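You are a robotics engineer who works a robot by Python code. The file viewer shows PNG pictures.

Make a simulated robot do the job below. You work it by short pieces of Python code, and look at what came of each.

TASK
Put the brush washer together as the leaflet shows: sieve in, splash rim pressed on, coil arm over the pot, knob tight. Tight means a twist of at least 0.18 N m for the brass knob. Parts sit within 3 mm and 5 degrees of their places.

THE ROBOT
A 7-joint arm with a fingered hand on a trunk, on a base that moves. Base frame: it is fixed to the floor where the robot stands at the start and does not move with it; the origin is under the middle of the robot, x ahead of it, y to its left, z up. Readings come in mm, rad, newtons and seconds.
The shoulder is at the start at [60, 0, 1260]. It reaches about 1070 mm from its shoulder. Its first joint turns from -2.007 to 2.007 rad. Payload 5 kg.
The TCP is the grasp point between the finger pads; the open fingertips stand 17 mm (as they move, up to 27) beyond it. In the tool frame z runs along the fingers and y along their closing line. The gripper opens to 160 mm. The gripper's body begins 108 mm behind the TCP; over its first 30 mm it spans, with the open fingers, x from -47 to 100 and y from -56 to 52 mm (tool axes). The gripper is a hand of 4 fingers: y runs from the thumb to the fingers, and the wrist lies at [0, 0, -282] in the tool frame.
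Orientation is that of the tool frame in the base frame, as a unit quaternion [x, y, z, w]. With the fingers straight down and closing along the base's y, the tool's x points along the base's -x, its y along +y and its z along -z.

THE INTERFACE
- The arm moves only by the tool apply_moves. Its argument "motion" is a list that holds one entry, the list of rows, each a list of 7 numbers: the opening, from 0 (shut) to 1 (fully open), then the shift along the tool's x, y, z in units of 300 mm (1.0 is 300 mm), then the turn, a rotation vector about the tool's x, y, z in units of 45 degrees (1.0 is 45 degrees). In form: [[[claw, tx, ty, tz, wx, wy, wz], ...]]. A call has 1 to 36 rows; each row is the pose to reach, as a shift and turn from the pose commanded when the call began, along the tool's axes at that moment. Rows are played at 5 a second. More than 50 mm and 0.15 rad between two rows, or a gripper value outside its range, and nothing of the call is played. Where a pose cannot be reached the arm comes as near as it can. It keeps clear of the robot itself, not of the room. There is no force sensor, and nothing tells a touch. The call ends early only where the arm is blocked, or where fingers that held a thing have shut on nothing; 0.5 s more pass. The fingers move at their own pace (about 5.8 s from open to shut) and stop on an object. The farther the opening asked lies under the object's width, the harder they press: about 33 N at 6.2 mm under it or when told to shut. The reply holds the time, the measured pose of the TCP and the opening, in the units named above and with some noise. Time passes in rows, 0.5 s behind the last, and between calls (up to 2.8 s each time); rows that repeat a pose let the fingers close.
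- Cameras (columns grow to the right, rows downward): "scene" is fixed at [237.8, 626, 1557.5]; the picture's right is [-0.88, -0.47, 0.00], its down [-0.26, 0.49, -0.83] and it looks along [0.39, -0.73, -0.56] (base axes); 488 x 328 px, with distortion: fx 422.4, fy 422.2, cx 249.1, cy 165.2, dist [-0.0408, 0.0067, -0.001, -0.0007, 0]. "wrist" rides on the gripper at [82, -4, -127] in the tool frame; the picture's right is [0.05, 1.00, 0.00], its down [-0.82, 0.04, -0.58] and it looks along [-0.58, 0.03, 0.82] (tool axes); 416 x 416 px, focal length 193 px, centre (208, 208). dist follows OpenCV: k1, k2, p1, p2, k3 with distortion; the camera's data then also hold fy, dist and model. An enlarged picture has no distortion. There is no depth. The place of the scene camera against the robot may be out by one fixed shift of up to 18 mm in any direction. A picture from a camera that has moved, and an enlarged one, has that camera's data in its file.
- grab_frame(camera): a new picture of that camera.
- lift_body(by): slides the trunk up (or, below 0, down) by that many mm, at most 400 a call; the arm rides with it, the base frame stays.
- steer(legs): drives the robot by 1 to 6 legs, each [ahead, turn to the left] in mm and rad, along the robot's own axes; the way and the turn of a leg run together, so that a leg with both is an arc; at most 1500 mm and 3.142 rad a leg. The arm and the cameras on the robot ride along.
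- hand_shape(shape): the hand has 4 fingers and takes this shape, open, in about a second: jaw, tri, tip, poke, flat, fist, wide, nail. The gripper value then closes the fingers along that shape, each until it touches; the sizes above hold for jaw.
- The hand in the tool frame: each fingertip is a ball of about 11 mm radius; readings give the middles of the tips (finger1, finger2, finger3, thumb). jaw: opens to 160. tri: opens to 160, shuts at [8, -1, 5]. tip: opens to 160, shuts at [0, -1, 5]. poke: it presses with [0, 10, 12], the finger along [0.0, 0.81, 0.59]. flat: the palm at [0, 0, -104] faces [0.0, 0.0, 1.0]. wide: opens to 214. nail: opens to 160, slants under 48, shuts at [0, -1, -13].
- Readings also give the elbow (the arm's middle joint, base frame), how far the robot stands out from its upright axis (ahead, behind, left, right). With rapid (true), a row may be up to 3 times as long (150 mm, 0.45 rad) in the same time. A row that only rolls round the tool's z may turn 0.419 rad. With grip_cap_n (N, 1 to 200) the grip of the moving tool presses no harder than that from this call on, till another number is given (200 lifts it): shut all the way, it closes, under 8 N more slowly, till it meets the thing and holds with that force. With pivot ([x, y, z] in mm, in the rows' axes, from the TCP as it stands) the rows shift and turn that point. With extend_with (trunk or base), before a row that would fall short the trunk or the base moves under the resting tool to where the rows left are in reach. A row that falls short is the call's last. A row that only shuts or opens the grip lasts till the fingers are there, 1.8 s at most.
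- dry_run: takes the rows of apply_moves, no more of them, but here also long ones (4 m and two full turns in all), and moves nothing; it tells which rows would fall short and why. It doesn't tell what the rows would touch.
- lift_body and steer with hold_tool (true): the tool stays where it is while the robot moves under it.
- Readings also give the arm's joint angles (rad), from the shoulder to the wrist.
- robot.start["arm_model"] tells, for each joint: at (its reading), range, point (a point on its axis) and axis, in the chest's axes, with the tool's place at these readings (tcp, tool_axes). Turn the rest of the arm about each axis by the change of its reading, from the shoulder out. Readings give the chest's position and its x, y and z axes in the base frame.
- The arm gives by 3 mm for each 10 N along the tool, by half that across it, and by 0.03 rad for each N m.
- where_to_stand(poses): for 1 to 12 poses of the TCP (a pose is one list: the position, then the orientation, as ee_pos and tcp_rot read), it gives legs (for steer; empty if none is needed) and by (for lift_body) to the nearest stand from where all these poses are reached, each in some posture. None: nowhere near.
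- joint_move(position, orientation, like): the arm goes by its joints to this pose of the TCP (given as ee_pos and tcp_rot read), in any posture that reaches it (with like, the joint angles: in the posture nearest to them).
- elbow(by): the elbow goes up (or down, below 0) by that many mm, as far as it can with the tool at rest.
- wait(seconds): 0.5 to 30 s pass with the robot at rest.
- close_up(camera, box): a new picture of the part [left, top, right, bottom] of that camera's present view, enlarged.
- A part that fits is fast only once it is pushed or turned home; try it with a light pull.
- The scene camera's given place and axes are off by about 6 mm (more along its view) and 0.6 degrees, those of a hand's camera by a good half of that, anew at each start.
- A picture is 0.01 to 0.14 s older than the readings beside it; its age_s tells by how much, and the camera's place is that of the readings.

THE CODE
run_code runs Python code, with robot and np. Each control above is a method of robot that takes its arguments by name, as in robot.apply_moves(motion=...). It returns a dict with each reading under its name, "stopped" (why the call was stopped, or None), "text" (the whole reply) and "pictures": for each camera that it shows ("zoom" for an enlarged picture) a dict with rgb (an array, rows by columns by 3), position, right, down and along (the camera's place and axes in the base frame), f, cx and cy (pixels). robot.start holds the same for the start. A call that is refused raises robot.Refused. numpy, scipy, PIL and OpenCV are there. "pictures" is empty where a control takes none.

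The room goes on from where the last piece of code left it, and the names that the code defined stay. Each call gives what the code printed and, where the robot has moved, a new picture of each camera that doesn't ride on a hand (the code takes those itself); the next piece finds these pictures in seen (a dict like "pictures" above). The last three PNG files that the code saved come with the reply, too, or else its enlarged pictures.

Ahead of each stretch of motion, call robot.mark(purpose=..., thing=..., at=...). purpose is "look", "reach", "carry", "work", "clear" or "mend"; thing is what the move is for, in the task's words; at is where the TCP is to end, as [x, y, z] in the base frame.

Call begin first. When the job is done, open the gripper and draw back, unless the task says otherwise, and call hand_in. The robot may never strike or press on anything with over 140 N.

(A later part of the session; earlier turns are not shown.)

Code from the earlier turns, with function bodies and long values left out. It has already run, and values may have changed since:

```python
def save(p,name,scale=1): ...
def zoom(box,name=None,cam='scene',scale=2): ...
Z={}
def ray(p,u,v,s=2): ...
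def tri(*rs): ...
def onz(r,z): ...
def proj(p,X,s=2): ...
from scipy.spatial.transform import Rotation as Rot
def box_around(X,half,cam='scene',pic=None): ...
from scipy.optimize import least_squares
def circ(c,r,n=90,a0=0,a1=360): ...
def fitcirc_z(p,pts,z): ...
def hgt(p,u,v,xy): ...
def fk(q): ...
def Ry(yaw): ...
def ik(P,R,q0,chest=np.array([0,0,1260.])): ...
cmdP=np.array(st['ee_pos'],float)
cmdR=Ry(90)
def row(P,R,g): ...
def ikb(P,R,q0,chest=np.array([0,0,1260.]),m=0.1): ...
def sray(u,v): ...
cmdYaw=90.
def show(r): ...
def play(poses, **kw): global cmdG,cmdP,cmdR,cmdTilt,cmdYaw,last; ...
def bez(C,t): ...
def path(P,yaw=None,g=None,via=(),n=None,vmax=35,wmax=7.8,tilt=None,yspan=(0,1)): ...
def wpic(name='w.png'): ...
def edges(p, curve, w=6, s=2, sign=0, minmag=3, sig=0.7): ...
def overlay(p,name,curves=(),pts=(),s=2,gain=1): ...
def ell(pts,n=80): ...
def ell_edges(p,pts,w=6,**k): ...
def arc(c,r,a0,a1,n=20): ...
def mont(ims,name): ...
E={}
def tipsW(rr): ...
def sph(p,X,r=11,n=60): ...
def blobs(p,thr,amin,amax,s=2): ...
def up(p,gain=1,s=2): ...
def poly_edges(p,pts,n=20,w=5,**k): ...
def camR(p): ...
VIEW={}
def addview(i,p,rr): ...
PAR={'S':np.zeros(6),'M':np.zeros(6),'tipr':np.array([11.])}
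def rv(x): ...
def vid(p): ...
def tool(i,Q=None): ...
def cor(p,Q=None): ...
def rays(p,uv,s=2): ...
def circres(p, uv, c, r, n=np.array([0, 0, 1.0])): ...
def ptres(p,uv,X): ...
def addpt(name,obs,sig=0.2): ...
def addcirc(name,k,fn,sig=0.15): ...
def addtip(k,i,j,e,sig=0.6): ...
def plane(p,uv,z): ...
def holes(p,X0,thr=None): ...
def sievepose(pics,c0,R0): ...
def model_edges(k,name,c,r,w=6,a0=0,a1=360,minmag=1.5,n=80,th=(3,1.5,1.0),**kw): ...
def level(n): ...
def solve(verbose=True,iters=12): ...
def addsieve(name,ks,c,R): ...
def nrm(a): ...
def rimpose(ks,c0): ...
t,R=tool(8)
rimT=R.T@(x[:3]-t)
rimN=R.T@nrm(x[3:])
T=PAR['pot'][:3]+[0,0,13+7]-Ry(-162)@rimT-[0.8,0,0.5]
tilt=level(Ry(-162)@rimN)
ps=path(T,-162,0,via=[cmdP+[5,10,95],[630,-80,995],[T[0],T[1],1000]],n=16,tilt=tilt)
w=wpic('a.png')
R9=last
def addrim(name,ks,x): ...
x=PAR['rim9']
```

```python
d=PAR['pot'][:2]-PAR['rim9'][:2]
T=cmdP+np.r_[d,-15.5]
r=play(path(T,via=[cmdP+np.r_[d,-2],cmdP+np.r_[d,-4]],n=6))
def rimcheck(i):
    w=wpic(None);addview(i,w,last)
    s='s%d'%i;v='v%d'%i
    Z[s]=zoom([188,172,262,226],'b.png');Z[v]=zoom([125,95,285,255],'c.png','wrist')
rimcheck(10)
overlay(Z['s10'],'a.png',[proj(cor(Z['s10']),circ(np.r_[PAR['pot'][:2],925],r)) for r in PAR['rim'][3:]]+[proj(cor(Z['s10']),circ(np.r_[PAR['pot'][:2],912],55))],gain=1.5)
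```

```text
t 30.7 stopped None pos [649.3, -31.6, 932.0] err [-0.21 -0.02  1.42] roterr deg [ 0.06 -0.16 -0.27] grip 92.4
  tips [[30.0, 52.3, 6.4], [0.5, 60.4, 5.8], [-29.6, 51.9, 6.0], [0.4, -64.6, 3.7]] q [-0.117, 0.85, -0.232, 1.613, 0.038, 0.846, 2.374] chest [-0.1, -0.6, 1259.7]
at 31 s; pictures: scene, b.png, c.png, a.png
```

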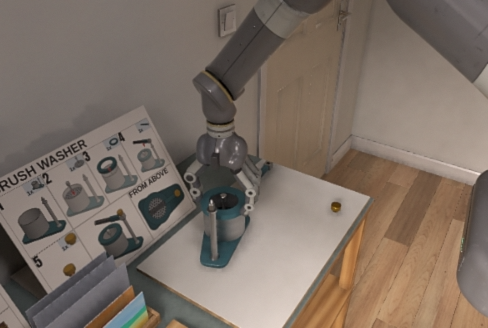

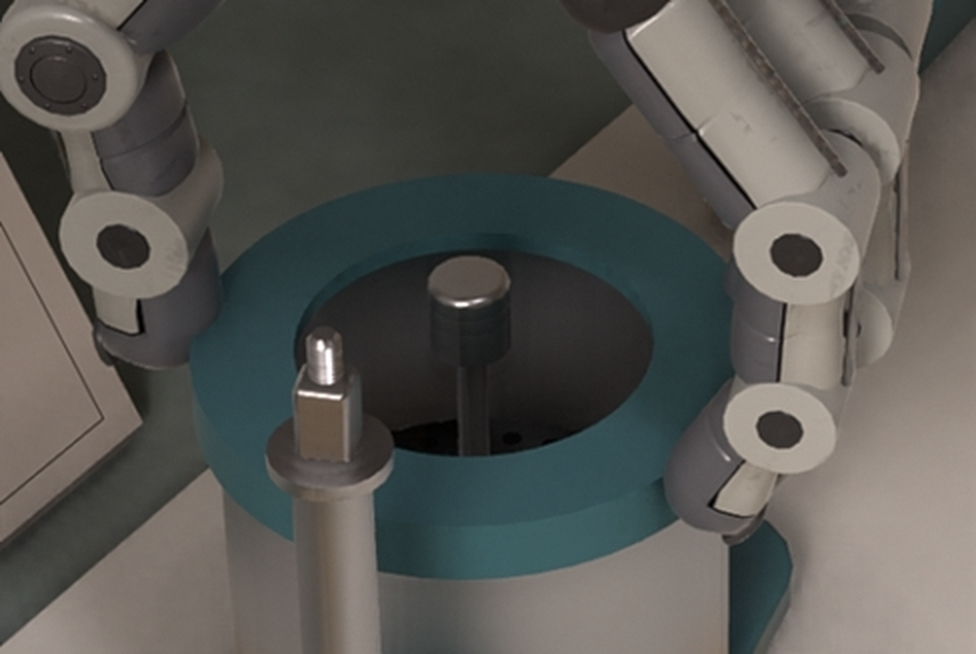

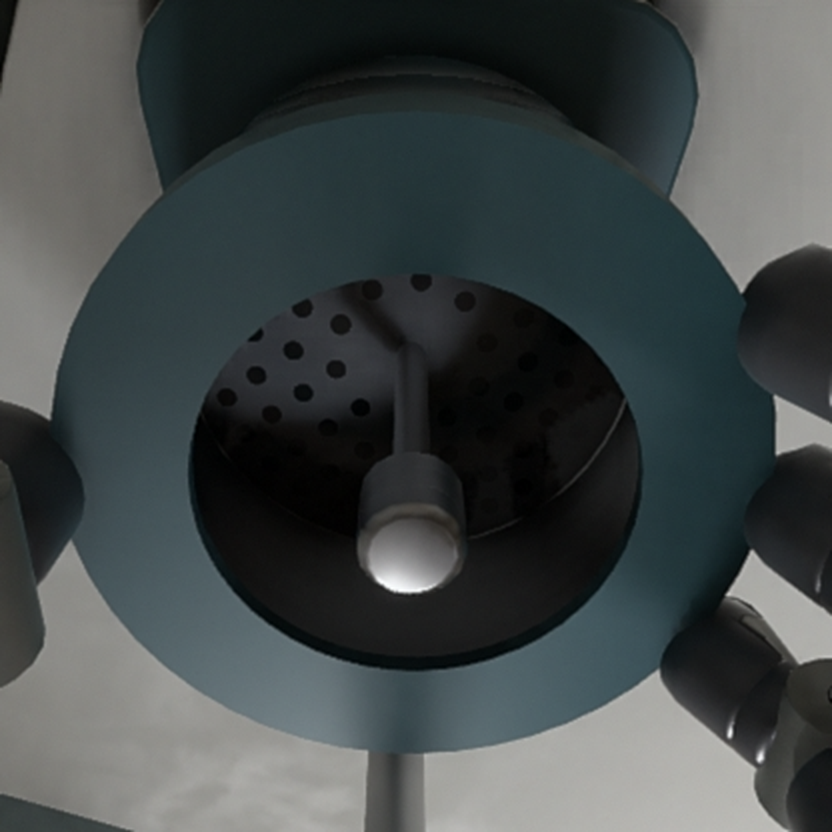

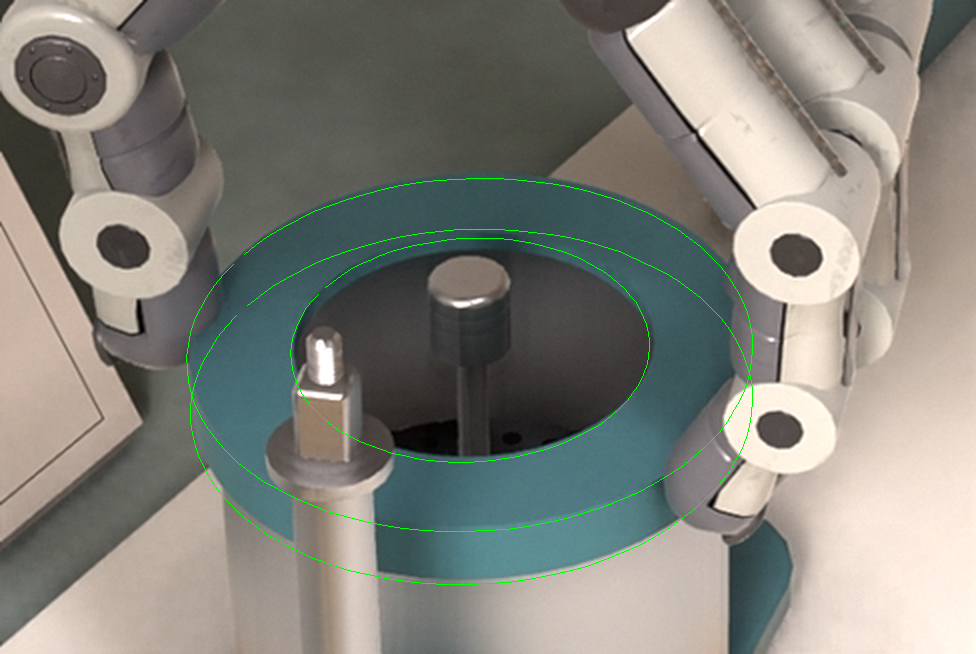

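```python
def rimfit(k,z0=925.5):
    c0=np.r_[PAR['pot'][:2],z0];p=cor(Z[k])
    az=122
    E[k,'rimo']=edges(Z[k],proj(p,circ(c0,55,40,az+180-55,az+180+55)),9,minmag=1)
    E[k,'rimi']=edges(Z[k],proj(p,circ(c0,35,40,az-15,az+85)),9,minmag=1)
    E[k,'rimb']=edges(Z[k],proj(p,circ(c0-[0,0,13],55,40,az-14,az+40)),9,minmag=1)
    E[k,'rimb']=np.r_[E[k,'rimb'],edges(Z[k],proj(p,circ(c0-[0,0,13],55,10,az-62,az-42)),9,minmag=1)]
    u=np.array([np.cos(np.radians(az+90)),np.sin(np.radians(az+90)),0])
    def f(x):
        n=nrm(x[2:]);c=c0+u*x[0]+[0,0,x[1]-z0]
        return np.concatenate([circres(p,E[k,nm],c+h*n,r,n) for nm,r,h in (('rimo',PAR['rim'][3],0),('rimi',PAR['rim'][4],0),('rimb',PAR['rim'][3],-13))])
    s=least_squares(f,[0,z0,0,0]);s=least_squares(f,s.x,loss='cauchy',f_scale=.1);print(k,'side,z,tilt',s.x,np.median(np.abs(s.fun)).round(2));return s.x
rimfit('s10')
seatP=cmdP+[0.5,0.3,0]
robot.mark(purpose='work',thing='splash rim',at=(seatP-[0,0,1]).tolist())
r=play(path(seatP-[0,0,9],n=6),grip_cap_n=26)
rimcheck(11);rimfit('s11')
```

```text
s10 side,z,tilt [  0.65 926.38  -0.02   0.01] 0.03
t 32.0 stopped None pos [650.7, -30.1, 930.8] err [0.69 1.18 9.22] roterr deg [-0.   -0.25 -0.27] grip 91.2
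  tips [[30.0, 52.3, 6.4], [0.5, 60.4, 5.8], [-29.6, 51.9, 6.0], [0.5, -64.4, 4.2]] q [-0.119, 0.857, -0.232, 1.606, 0.04, 0.845, 2.374] chest [-1.4, -0.1, 1259.7]
s11 side,z,tilt [  0.08 925.34  -0.03  -0.01] 0.03
at 32 s; pictures: scene, b.png, c.png
```

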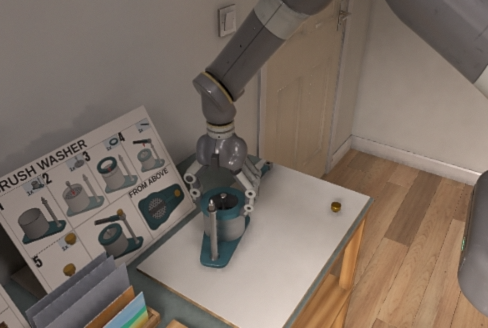

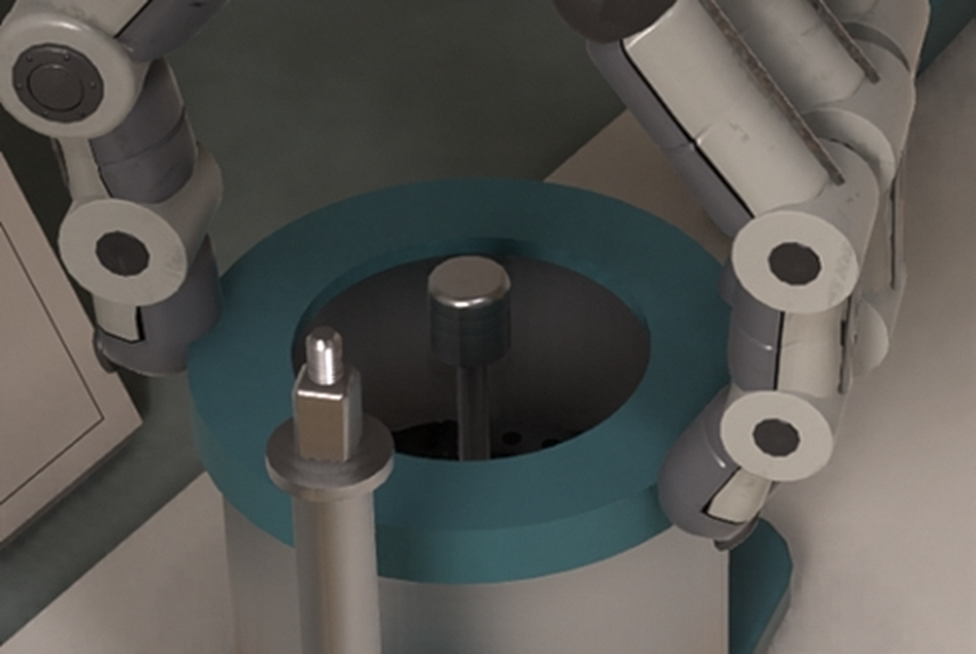

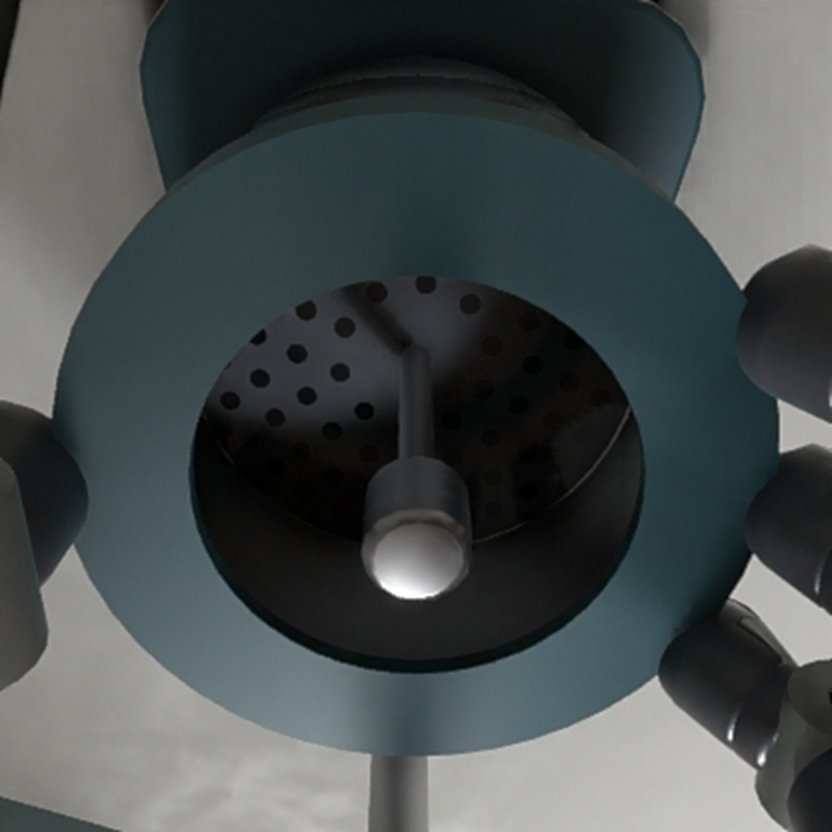

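```python
r=play(path([seatP[0],seatP[1],932.5],n=5))
rimcheck(12);rimfit('s12')
```

```text
t 33.2 stopped None pos [650.6, -30.1, 931.5] err [ 0.59  1.18 -1.  ] roterr deg [ 0.13 -0.06 -0.34] grip 91.3
  tips [[30.0, 52.3, 6.4], [0.5, 60.4, 5.8], [-29.6, 51.9, 6.0], [0.5, -64.4, 4.2]] q [-0.12, 0.852, -0.236, 1.609, 0.04, 0.848, 2.372] chest [0.4, -0.8, 1259.3]
s12 side,z,tilt [  0.09 925.37  -0.03  -0.01] 0.04
at 33 s; pictures: scene, b.png, c.png
```

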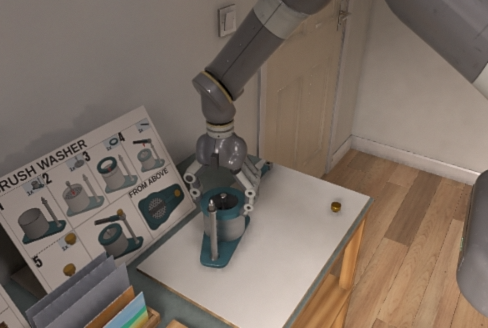

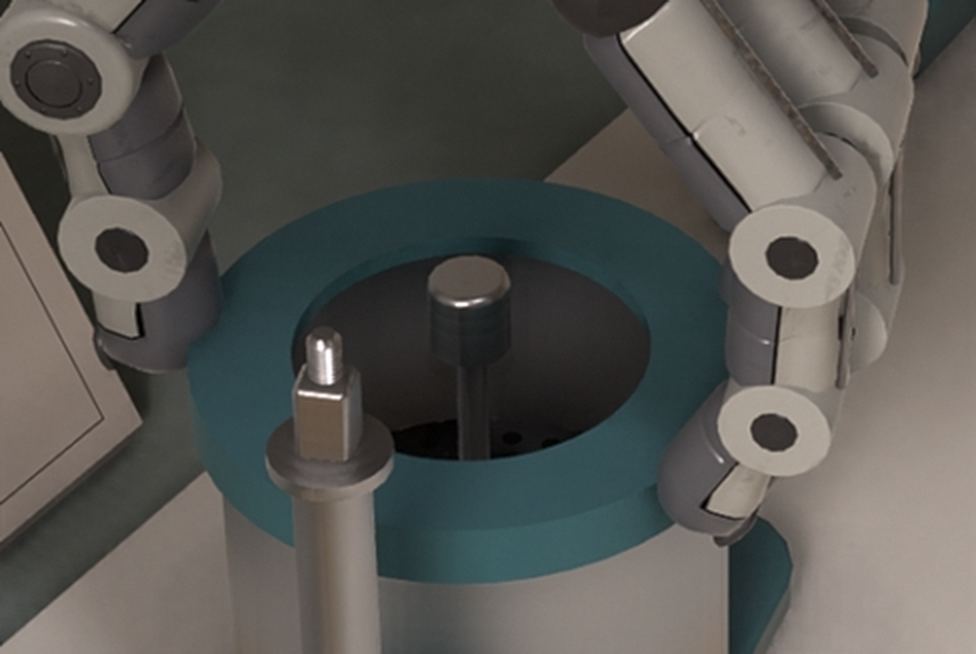

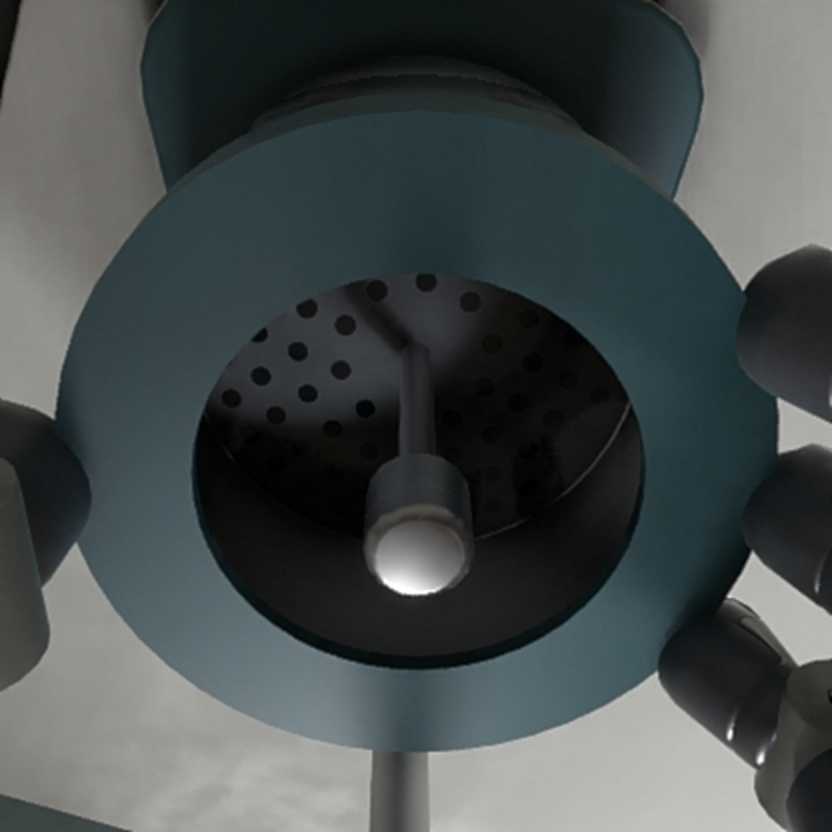

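```python
r=play(path([seatP[0],seatP[1],934.0],n=2))
rimcheck(13);rimfit('s13')
```

```text
t 33.8 stopped None pos [650.5, -30.2, 931.8] err [ 0.49  1.08 -2.2 ] roterr deg [ 0.13 -0.06 -0.34] grip 91.2
  tips [[30.0, 52.3, 6.4], [0.5, 60.4, 5.8], [-29.6, 51.9, 6.0], [0.5, -64.4, 4.2]] q [-0.12, 0.85, -0.236, 1.611, 0.04, 0.848, 2.372] chest [0.9, -0.8, 1259.4]
s13 side,z,tilt [  0.1  925.37  -0.03   0.  ] 0.03
at 34 s; pictures: scene, b.png, c.png
```

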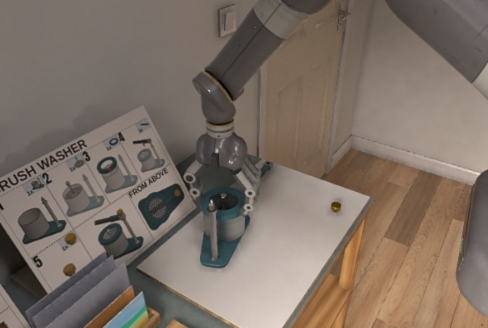

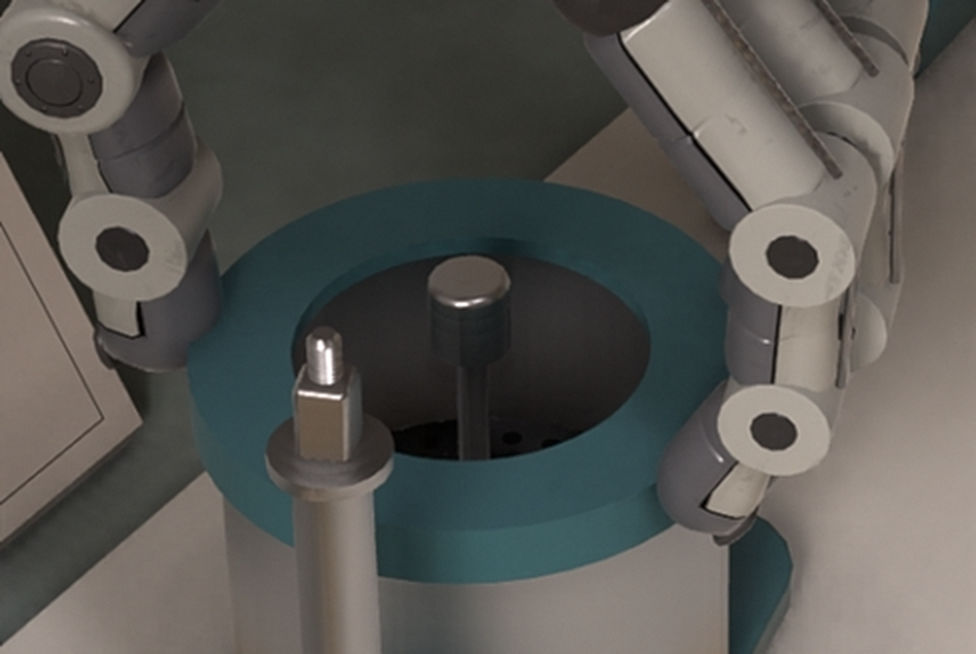

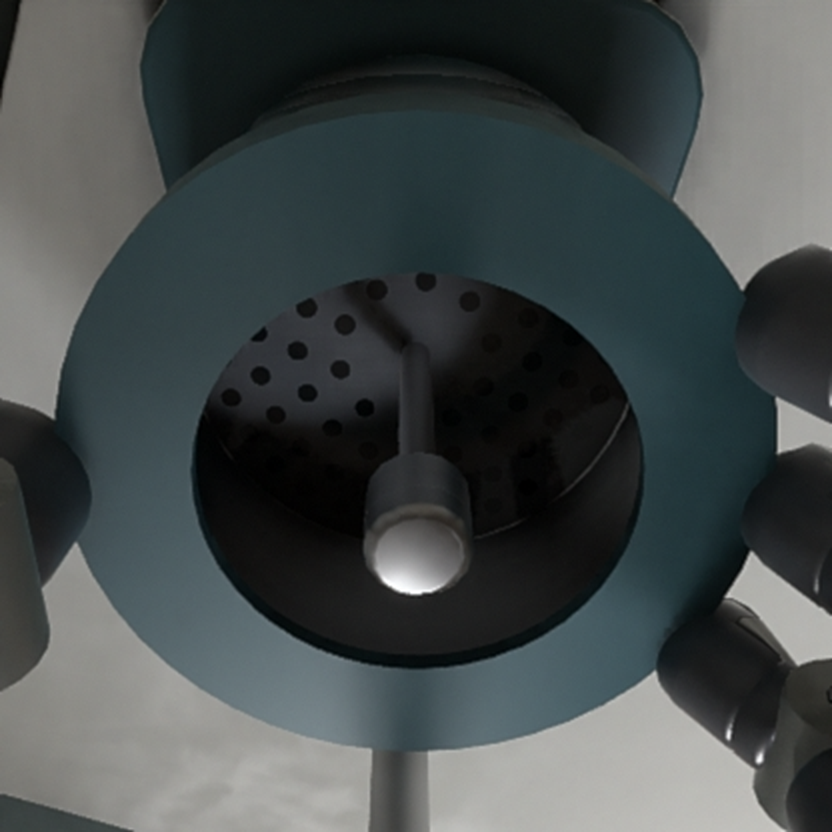

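```python
for i in (5,7,8,10,11,12,13):
    PAR.pop('v%d'%i,None);VIEW.pop(i,None)
zt=PAR['hole'][2];print(PAR['hole'])
p=cor(Z['blk'])
for q in [(434,198),(535,93),(732,152),(633,259),(510,185),(557,135),(657,165),(610,214)]: print(q,onz(ray(p,*q),zt))
print('bottom',hgt(p,624,406,onz(ray(p,633,259),zt)))
p3=cor(Z['v3_arm'])
for q in [(1137-832,662),(1287-832,701),(1241-832,791),(1094-832,755),(1162-832,696),(1239-832,716),(1218-832,759),(1141-832,741)]: print(q,onz(ray(p3,*q),zt))
print('bar end top',tri(ray(p,288,488),ray(p3,1331-832,440),ray(cor(Z['w2']),393,604)))
print('coil end',tri(ray(cor(Z['p2']),146,388),ray(cor(Z['w2']),632,597)))
pp=cor(Z['v3_post'])
for a,b in [((368,205),(345,428)),((375,204),(532,223)),((555,255),(530,450)),((328,455),(500,470))]:
    A=onz(ray(pp,*a),997);B=onz(ray(pp,*b),997);print(A,B,np.degrees(np.arctan2(*(B-A)[[1,0]])))
dd=PAR['post'][:2]-PAR['pot'][:2];print(np.degrees(np.arctan2(dd[1],dd[0])),np.linalg.norm(dd))
def boxl(c,R,lo,hi):
    P=np.array([[x,y,z] for x in (lo[0],hi[0]) for y in (lo[1],hi[1]) for z in (lo[2],hi[2])])@R.T+c
    return [P[[i,j]] for i in range(8) for j in range(i+1,8) if bin(i^j).count('1')==1]
Rz=lambda a:rv([0,0,a])
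L=boxl(PAR['hole'],Rz(88.7),[-11,-11,-17.5],[11,11,0])+boxl(PAR['hole'],Rz(88.7),[11,-7,-17],[61,7,-0.5])+boxl(PAR['hole'],Rz(88.7),[-5.5,-5.5,0],[5.5,5.5,0])
overlay(Z['blk'],'a.png',[proj(p,l) for l in L]);overlay(Z['v3_arm'],'b.png',[proj(p3,l) for l in L])
L=boxl(PAR['post'][:3],Rz(107.9),[-5,-5,0],[5,5,16])
mont([overlay(Z[k],'c.png',[proj(cor(Z[k]),l) for l in L]) for k in ('v3_post','post2')],'c.png')
```

```text
[ 680.09 -331.49  848.65]
(434, 198) [ 691.06 -321.15  848.65]
(535, 93) [ 690.7  -342.76  848.65]
(732, 152) [ 669.05 -342.5   848.65]
(633, 259) [ 669.35 -320.81  848.65]
(510, 185) [ 685.57 -326.77  848.65]
(557, 135) [ 685.46 -337.    848.65]
(657, 165) [ 674.5  -336.87  848.65]
(610, 214) [ 674.75 -326.84  848.65]
bottom [ 669.63 -320.68  831.38]
(305, 662) [ 669.51 -320.51  848.65]
(455, 701) [ 690.96 -321.13  848.65]
(409, 791) [ 690.7  -342.37  848.65]
(262, 755) [ 669.29 -341.95  848.65]
(330, 696) [ 674.63 -326.23  848.65]
(407, 716) [ 685.71 -326.59  848.65]
(386, 759) [ 685.66 -336.65  848.65]
(309, 741) [ 674.56 -336.65  848.65]
bar end top (array([ 680.8, -270. ,  847.9]), [0.8, 0.3, 0.9])
coil end (array([ 681.2, -195.7,  841.3]), [0.7, 0.7])
[617.2   67.08 997.  ] [619.42  59.91 997.  ] -72.83609031486333
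[617.48  67.24 997.  ] [624.21  69.48 997.  ] 18.462397247806
[625.65  68.97 997.  ] [627.71  62.64 997.  ] -72.0465375764636
[619.09  58.73 997.  ] [626.74  61.45 997.  ] 19.560900558555453
107.85820219189323 100.32886692849742
at 34 s; pictures: a.png, b.png, c.png
```

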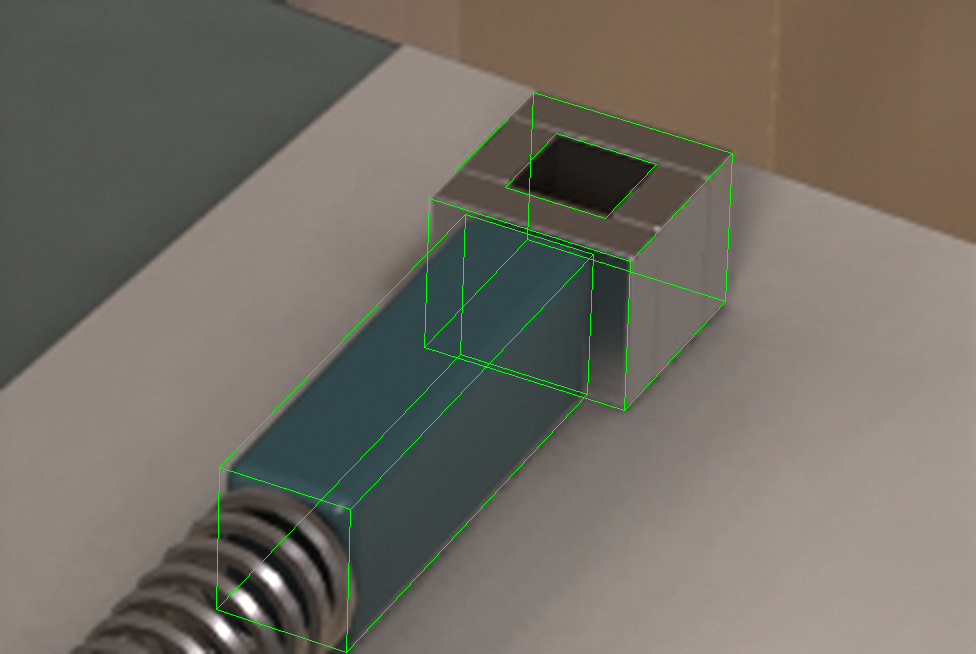

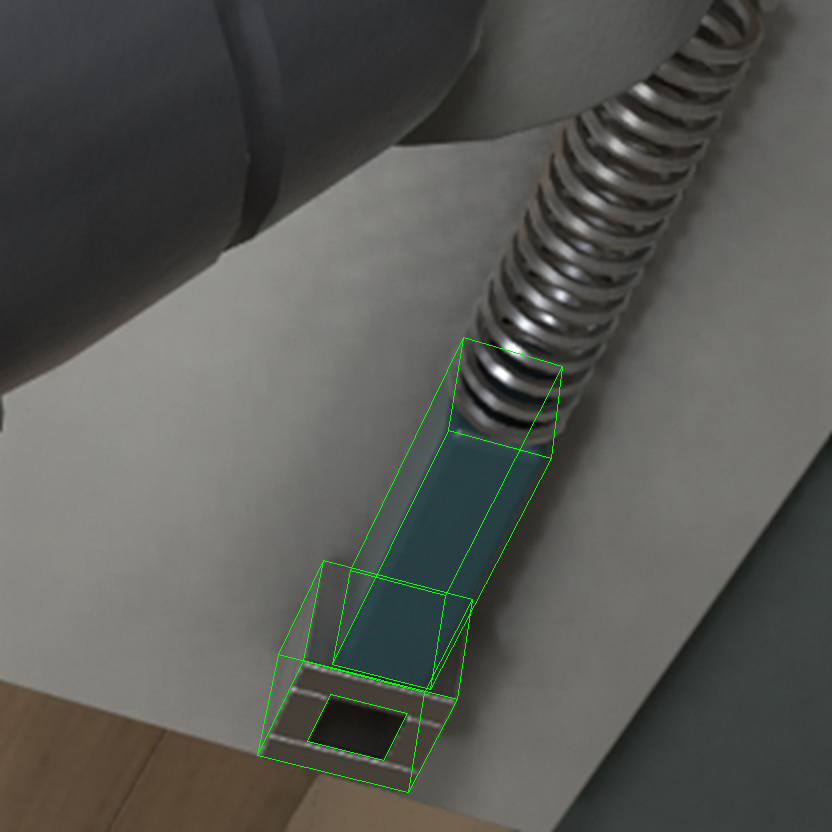

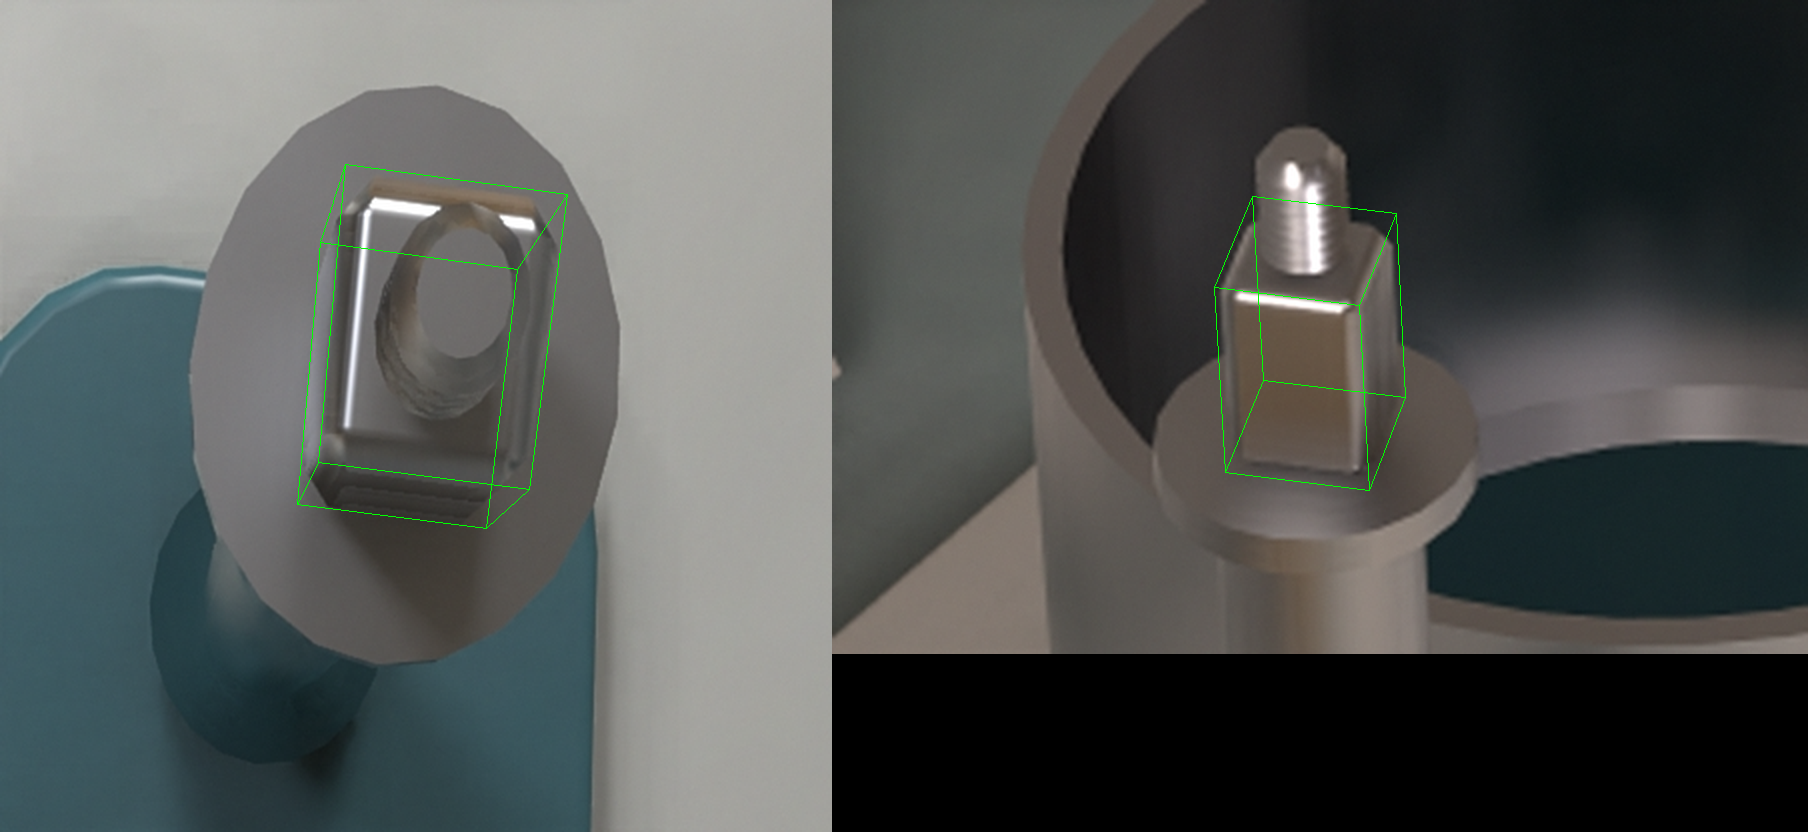

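```python
robot.mark(purpose='clear',thing='splash rim',at=[651,-38,970])
r=play([(cmdP-[0,0,1.5],cmdYaw,122/160)]+path([651,-38,970],-163,122/160,via=[[650,-31,960]],n=3))
ya=-180.6
GA=np.r_[PAR['hole'][:2]+52*np.array([np.cos(np.radians(89.4)),np.sin(np.radians(89.4))]),849.]
tlA=Ry(ya)[:,0]*np.radians(-3.0)
robot.mark(purpose='reach',thing='coil arm',at=GA.tolist())
r=play(path(GA+[-2,0,36],ya,40/160,via=[[660,-130,995],[679,-280,960]],n=15,tilt=tlA))
w=wpic('a.png');addview(14,w,last)
Z['s14']=zoom([225,135,305,200],'b.png');Z['v14']=zoom([150,90,270,210],'c.png','wrist')
Z['s14r']=zoom([188,172,262,226]);rimfit('s14r')
```

```text
t 35.1 stopped None pos [652.0, -38.5, 970.5] err [ 1.  -0.5  0.5] roterr deg [ 0.01 -0.25  0.25] grip 120.2
  tips [[30.6, 71.0, 6.9], [-0.2, 72.2, 5.8], [-30.0, 70.8, 7.6], [0.1, -72.5, 4.1]] q [-0.126, 0.787, -0.26, 1.613, 0.012, 0.922, 2.353] chest [0.3, -0.9, 1259.5]
t 38.4 stopped None pos [679.8, -279.6, 885.0] err [ 1.16 -0.11  0.  ] roterr deg [ 0.06  0.16 -0.21] grip 40.1
  tips [[30.4, 30.8, 5.7], [0.0, 29.9, 6.0], [-30.2, 30.3, 6.3], [-0.5, -32.3, 3.9]] q [0.236, 1.157, -0.33, 1.14, 0.047, 1.112, 2.257] chest [0.4, -0.9, 1259.6]
s14r side,z,tilt [  0.12 925.35  -0.03  -0.01] 0.04
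at 38 s; pictures: scene, a.png, b.png, c.png
```

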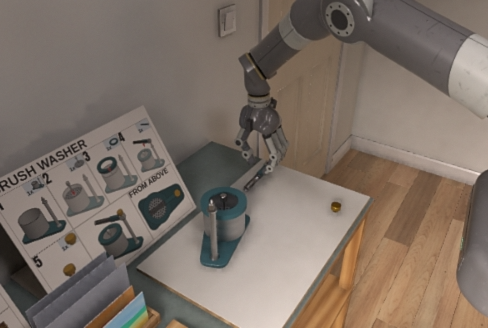

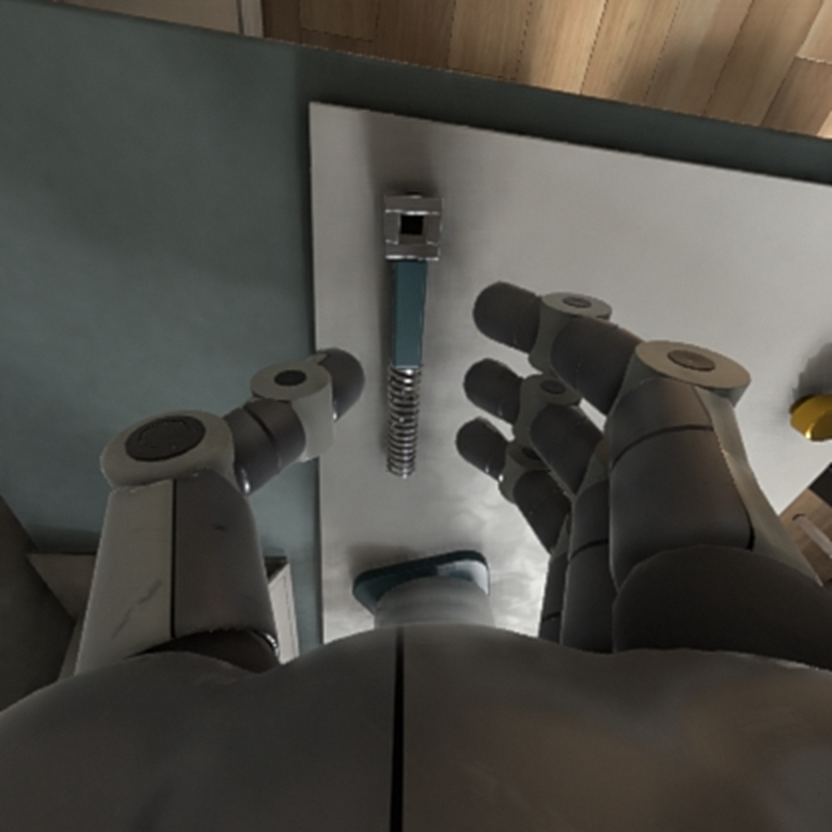

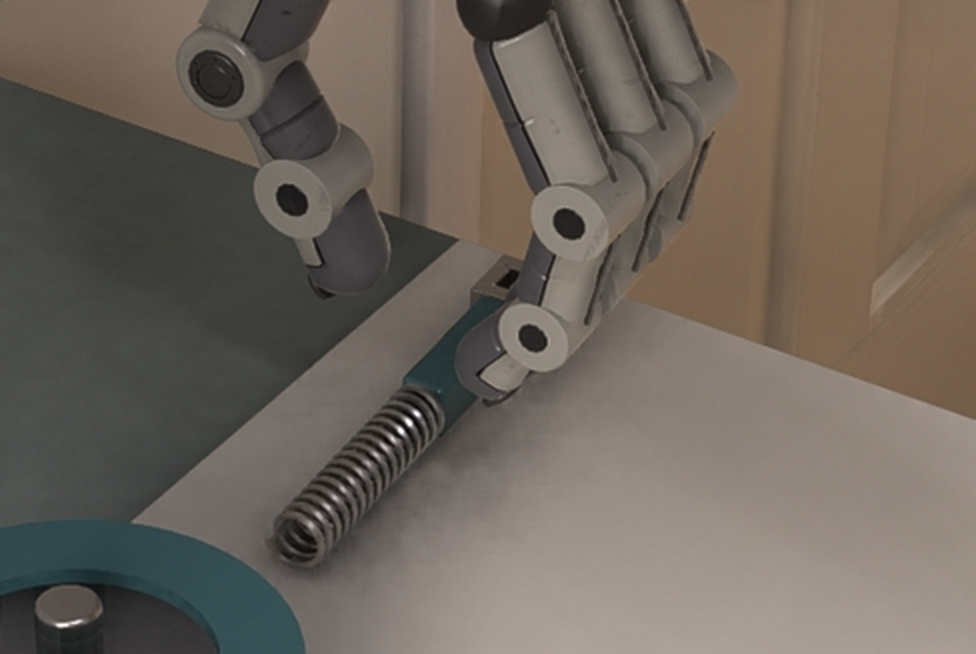

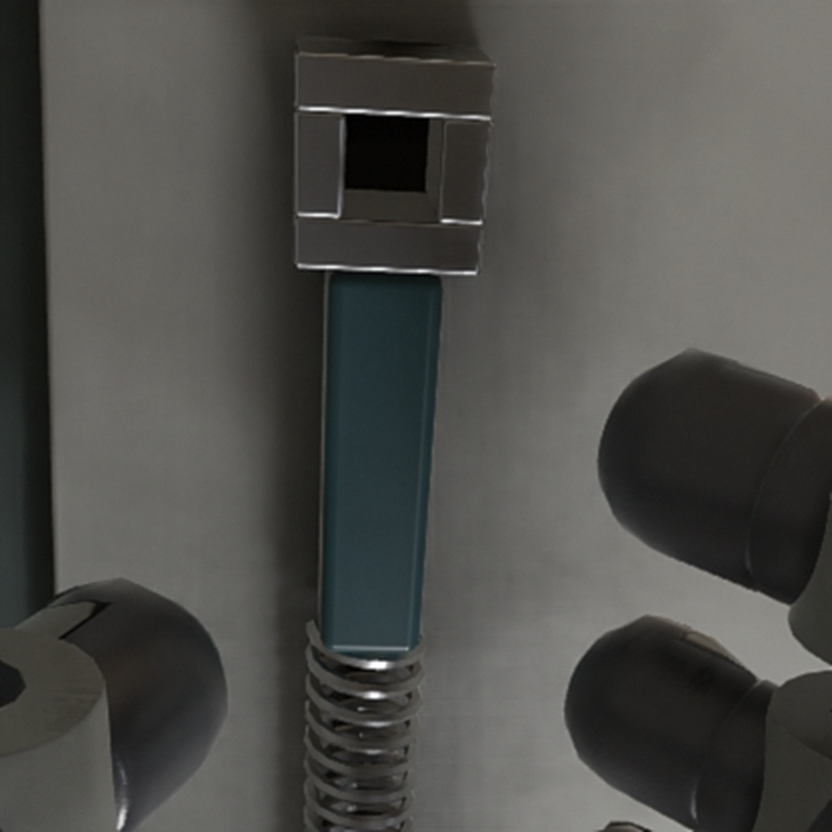

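```python
R14=last
Z['v14b']=zoom([181,88,231,138],None,'wrist');Z['v14c']=zoom([135,30,185,80],None,'wrist')
addpt('hole',{'v14':(392,167.5)},0.2)
solve(['v14','hole','M','S','post'])
t,R=tool(14);print(t-cmdP,np.degrees(Rot.from_matrix(R@cmdR.T).as_rotvec()))
p=cor(Z['v14']);zt=PAR['hole'][2]
for q in [(297,52),(494,63),(477,274),(297,267),(344,113),(443,118),(441,221),(341,216),(326,648),(417,650)]: print(q,onz(ray(p,*q),zt))
def armlines(c,R): return boxl(c,R,[-10.8,-10.8,-17.3],[10.8,10.8,0])+boxl(c,R,[10.8,-7,-17],[61,7,-0.5])+boxl(c,R,[-5.5,-5.5,-17.3],[5.5,5.5,0])
L=armlines(PAR['hole'],Rz(89.4))
overlay(Z['v14'],'a.png',[proj(p,l) for l in L],gain=2);overlay(Z['v14b'],'b.png',[proj(cor(Z['v14b']),l) for l in L],gain=2);overlay(Z['v14c'],'c.png',pts=[proj(cor(Z['v14c']),PAR['bc1'])],gain=2)
```

```text
iters 2 last step 0.008 chi2 311.4
S [ -2.67   5.44 -11.21  -0.35   0.22   0.35] +- [1.18 0.94 1.15 0.05 0.05 0.07]
M [-3.81 -0.25 -2.25 -0.14  0.01 -0.05] +- [0.32 0.26 0.54 0.06 0.06 0.07]
hole [ 680.28 -331.62  848.51] +- [0.34 0.33 0.63]
post [ 622.08   64.57  981.19   10.98 1006.21] +- [0.33 0.32 0.61 0.05 0.65]
v14 [ 0.02  0.53  0.06  0.03 -0.03  0.  ] +- [0.32 0.35 0.41 0.08 0.08 0.08]
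{'hole/v1_rim': 0.25, 'bc2/p3': 0.82, 'bc2/w1': 0.95, '_c2/h1': 0.41, '_c2/v1_c1': 0.35, 'tip0/v1_tips': 0.4, 'tip1/v1_tips': 0.35, 'tip2/v1_tips': 0.29, 'tip3/v1_tips': 0.79, 'tip0/h1': 0.29, 'tip1/h1': 0.37, 'tip3/h1': 0.42, 'poti/v1_pot': 0.6}
[ 0.73 -1.02 -0.07] [-0.01  0.24 -0.23]
(297, 52) [ 690.93 -342.66  848.51]
(494, 63) [ 669.55 -342.31  848.51]
(477, 274) [ 669.86 -320.44  848.51]
(297, 267) [ 691.09 -320.7   848.51]
(344, 113) [ 685.8  -336.96  848.51]
(443, 118) [ 674.82 -336.8   848.51]
(441, 221) [ 674.45 -326.16  848.51]
(341, 216) [ 686.01 -326.39  848.51]
(326, 648) [ 687.44 -270.54  848.51]
(417, 650) [ 674.74 -270.32  848.51]
at 38 s; pictures: a.png, b.png, c.png
```

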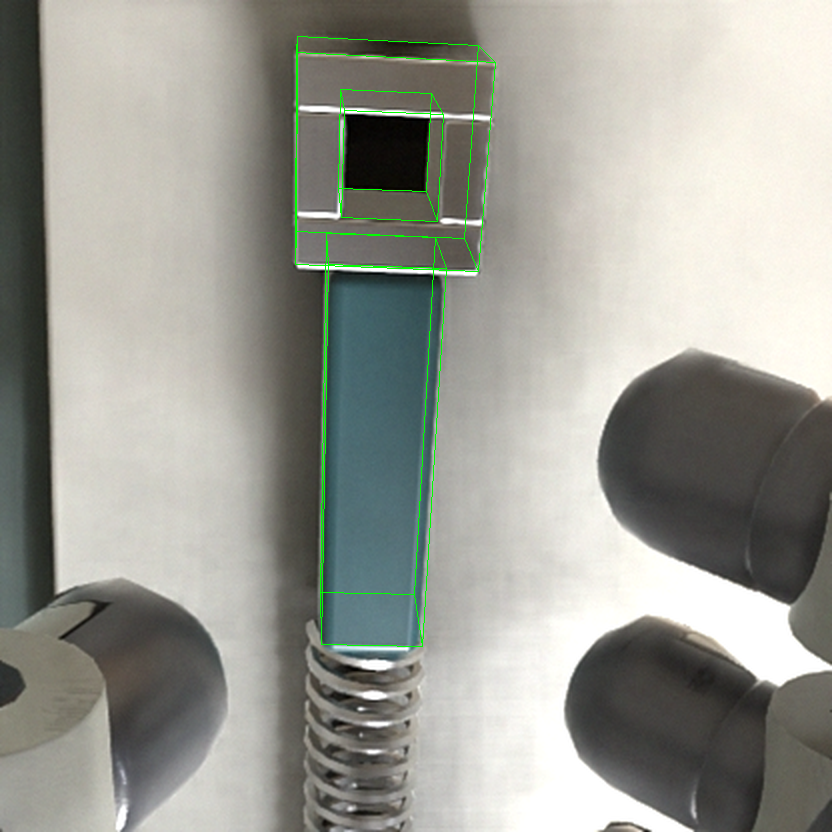

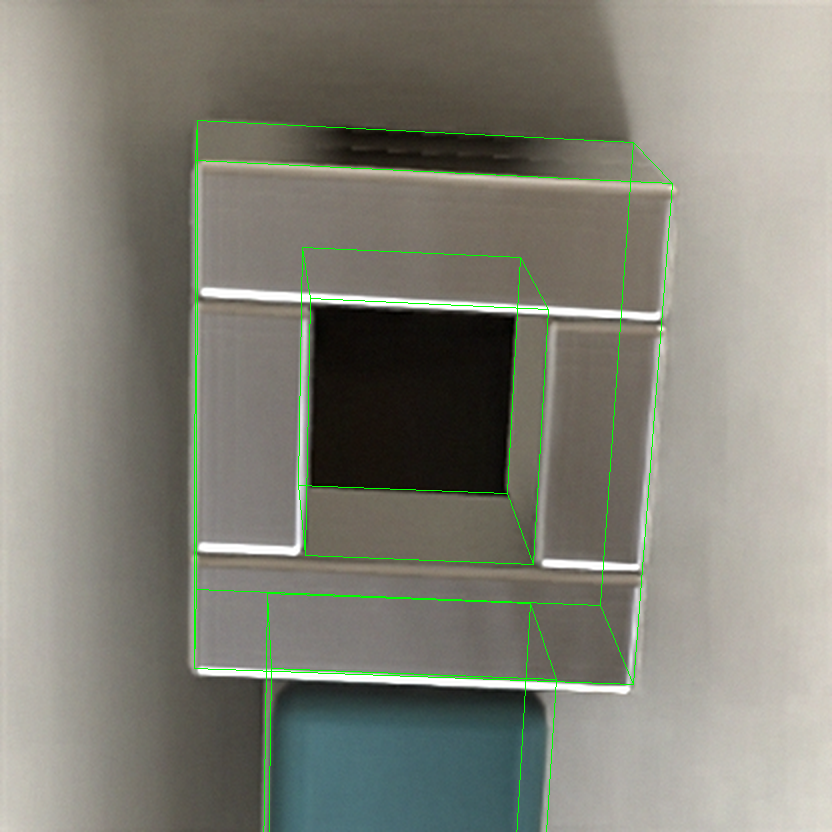

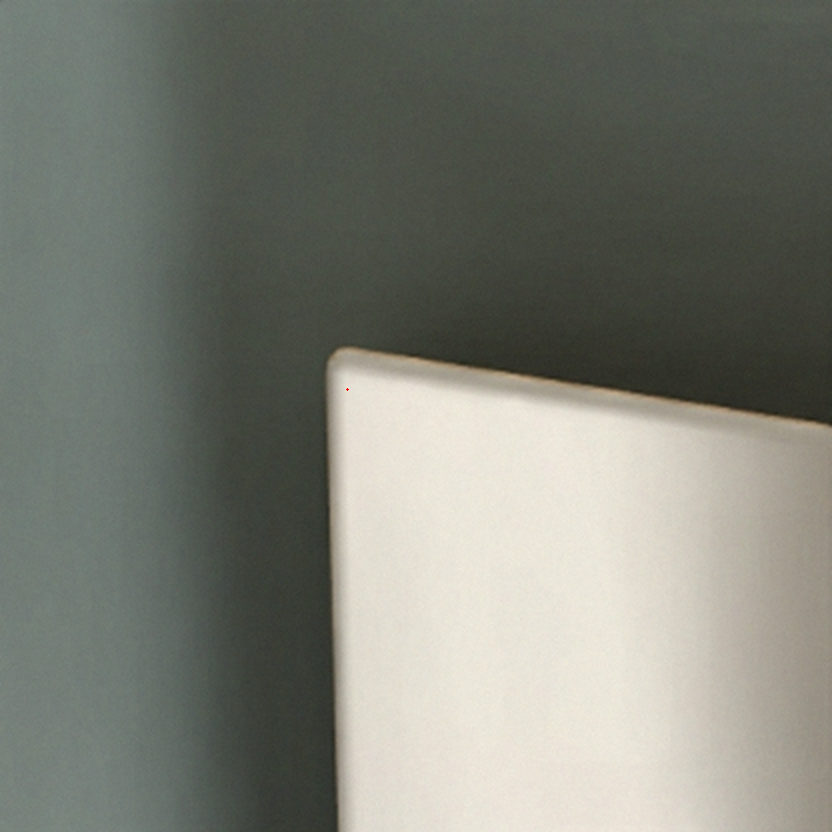

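```python
off=tool(14)[0]-cmdP
GA=np.r_[PAR['hole'][:2]+51.5*np.array([np.cos(np.radians(89.4)),np.sin(np.radians(89.4))]),849.0]+[0.25,0,0]-off*[1,.7,0]
r=play(path(GA,ya,26/160,n=5)+[(GA,ya,0.0)],grip_cap_n=18)
w=wpic('a.png');addview(15,w,last)
Z['s15']=zoom([225,145,305,210],'b.png');Z['v15']=zoom([140,100,280,240],None,'wrist')
PAR['v15']=PAR['v14'].copy()
overlay(Z['v15'],'c.png',[proj(cor(Z['v15']),l) for l in L],gain=2)
```

```text
t 41.2 stopped None pos [683.4, -279.0, 851.9] err [3.06 0.41 2.9 ] roterr deg [-0.02 -0.41 -0.21] grip 9.5
  tips [[29.8, 14.7, 5.6], [-0.3, 11.8, 5.9], [-29.8, 12.2, 6.1], [0.1, -20.0, 4.8]] q [0.258, 1.216, -0.295, 1.105, 0.047, 1.061, 2.286] chest [0.7, -0.9, 1259.5]
at 41 s; pictures: scene, a.png, b.png, c.png
```

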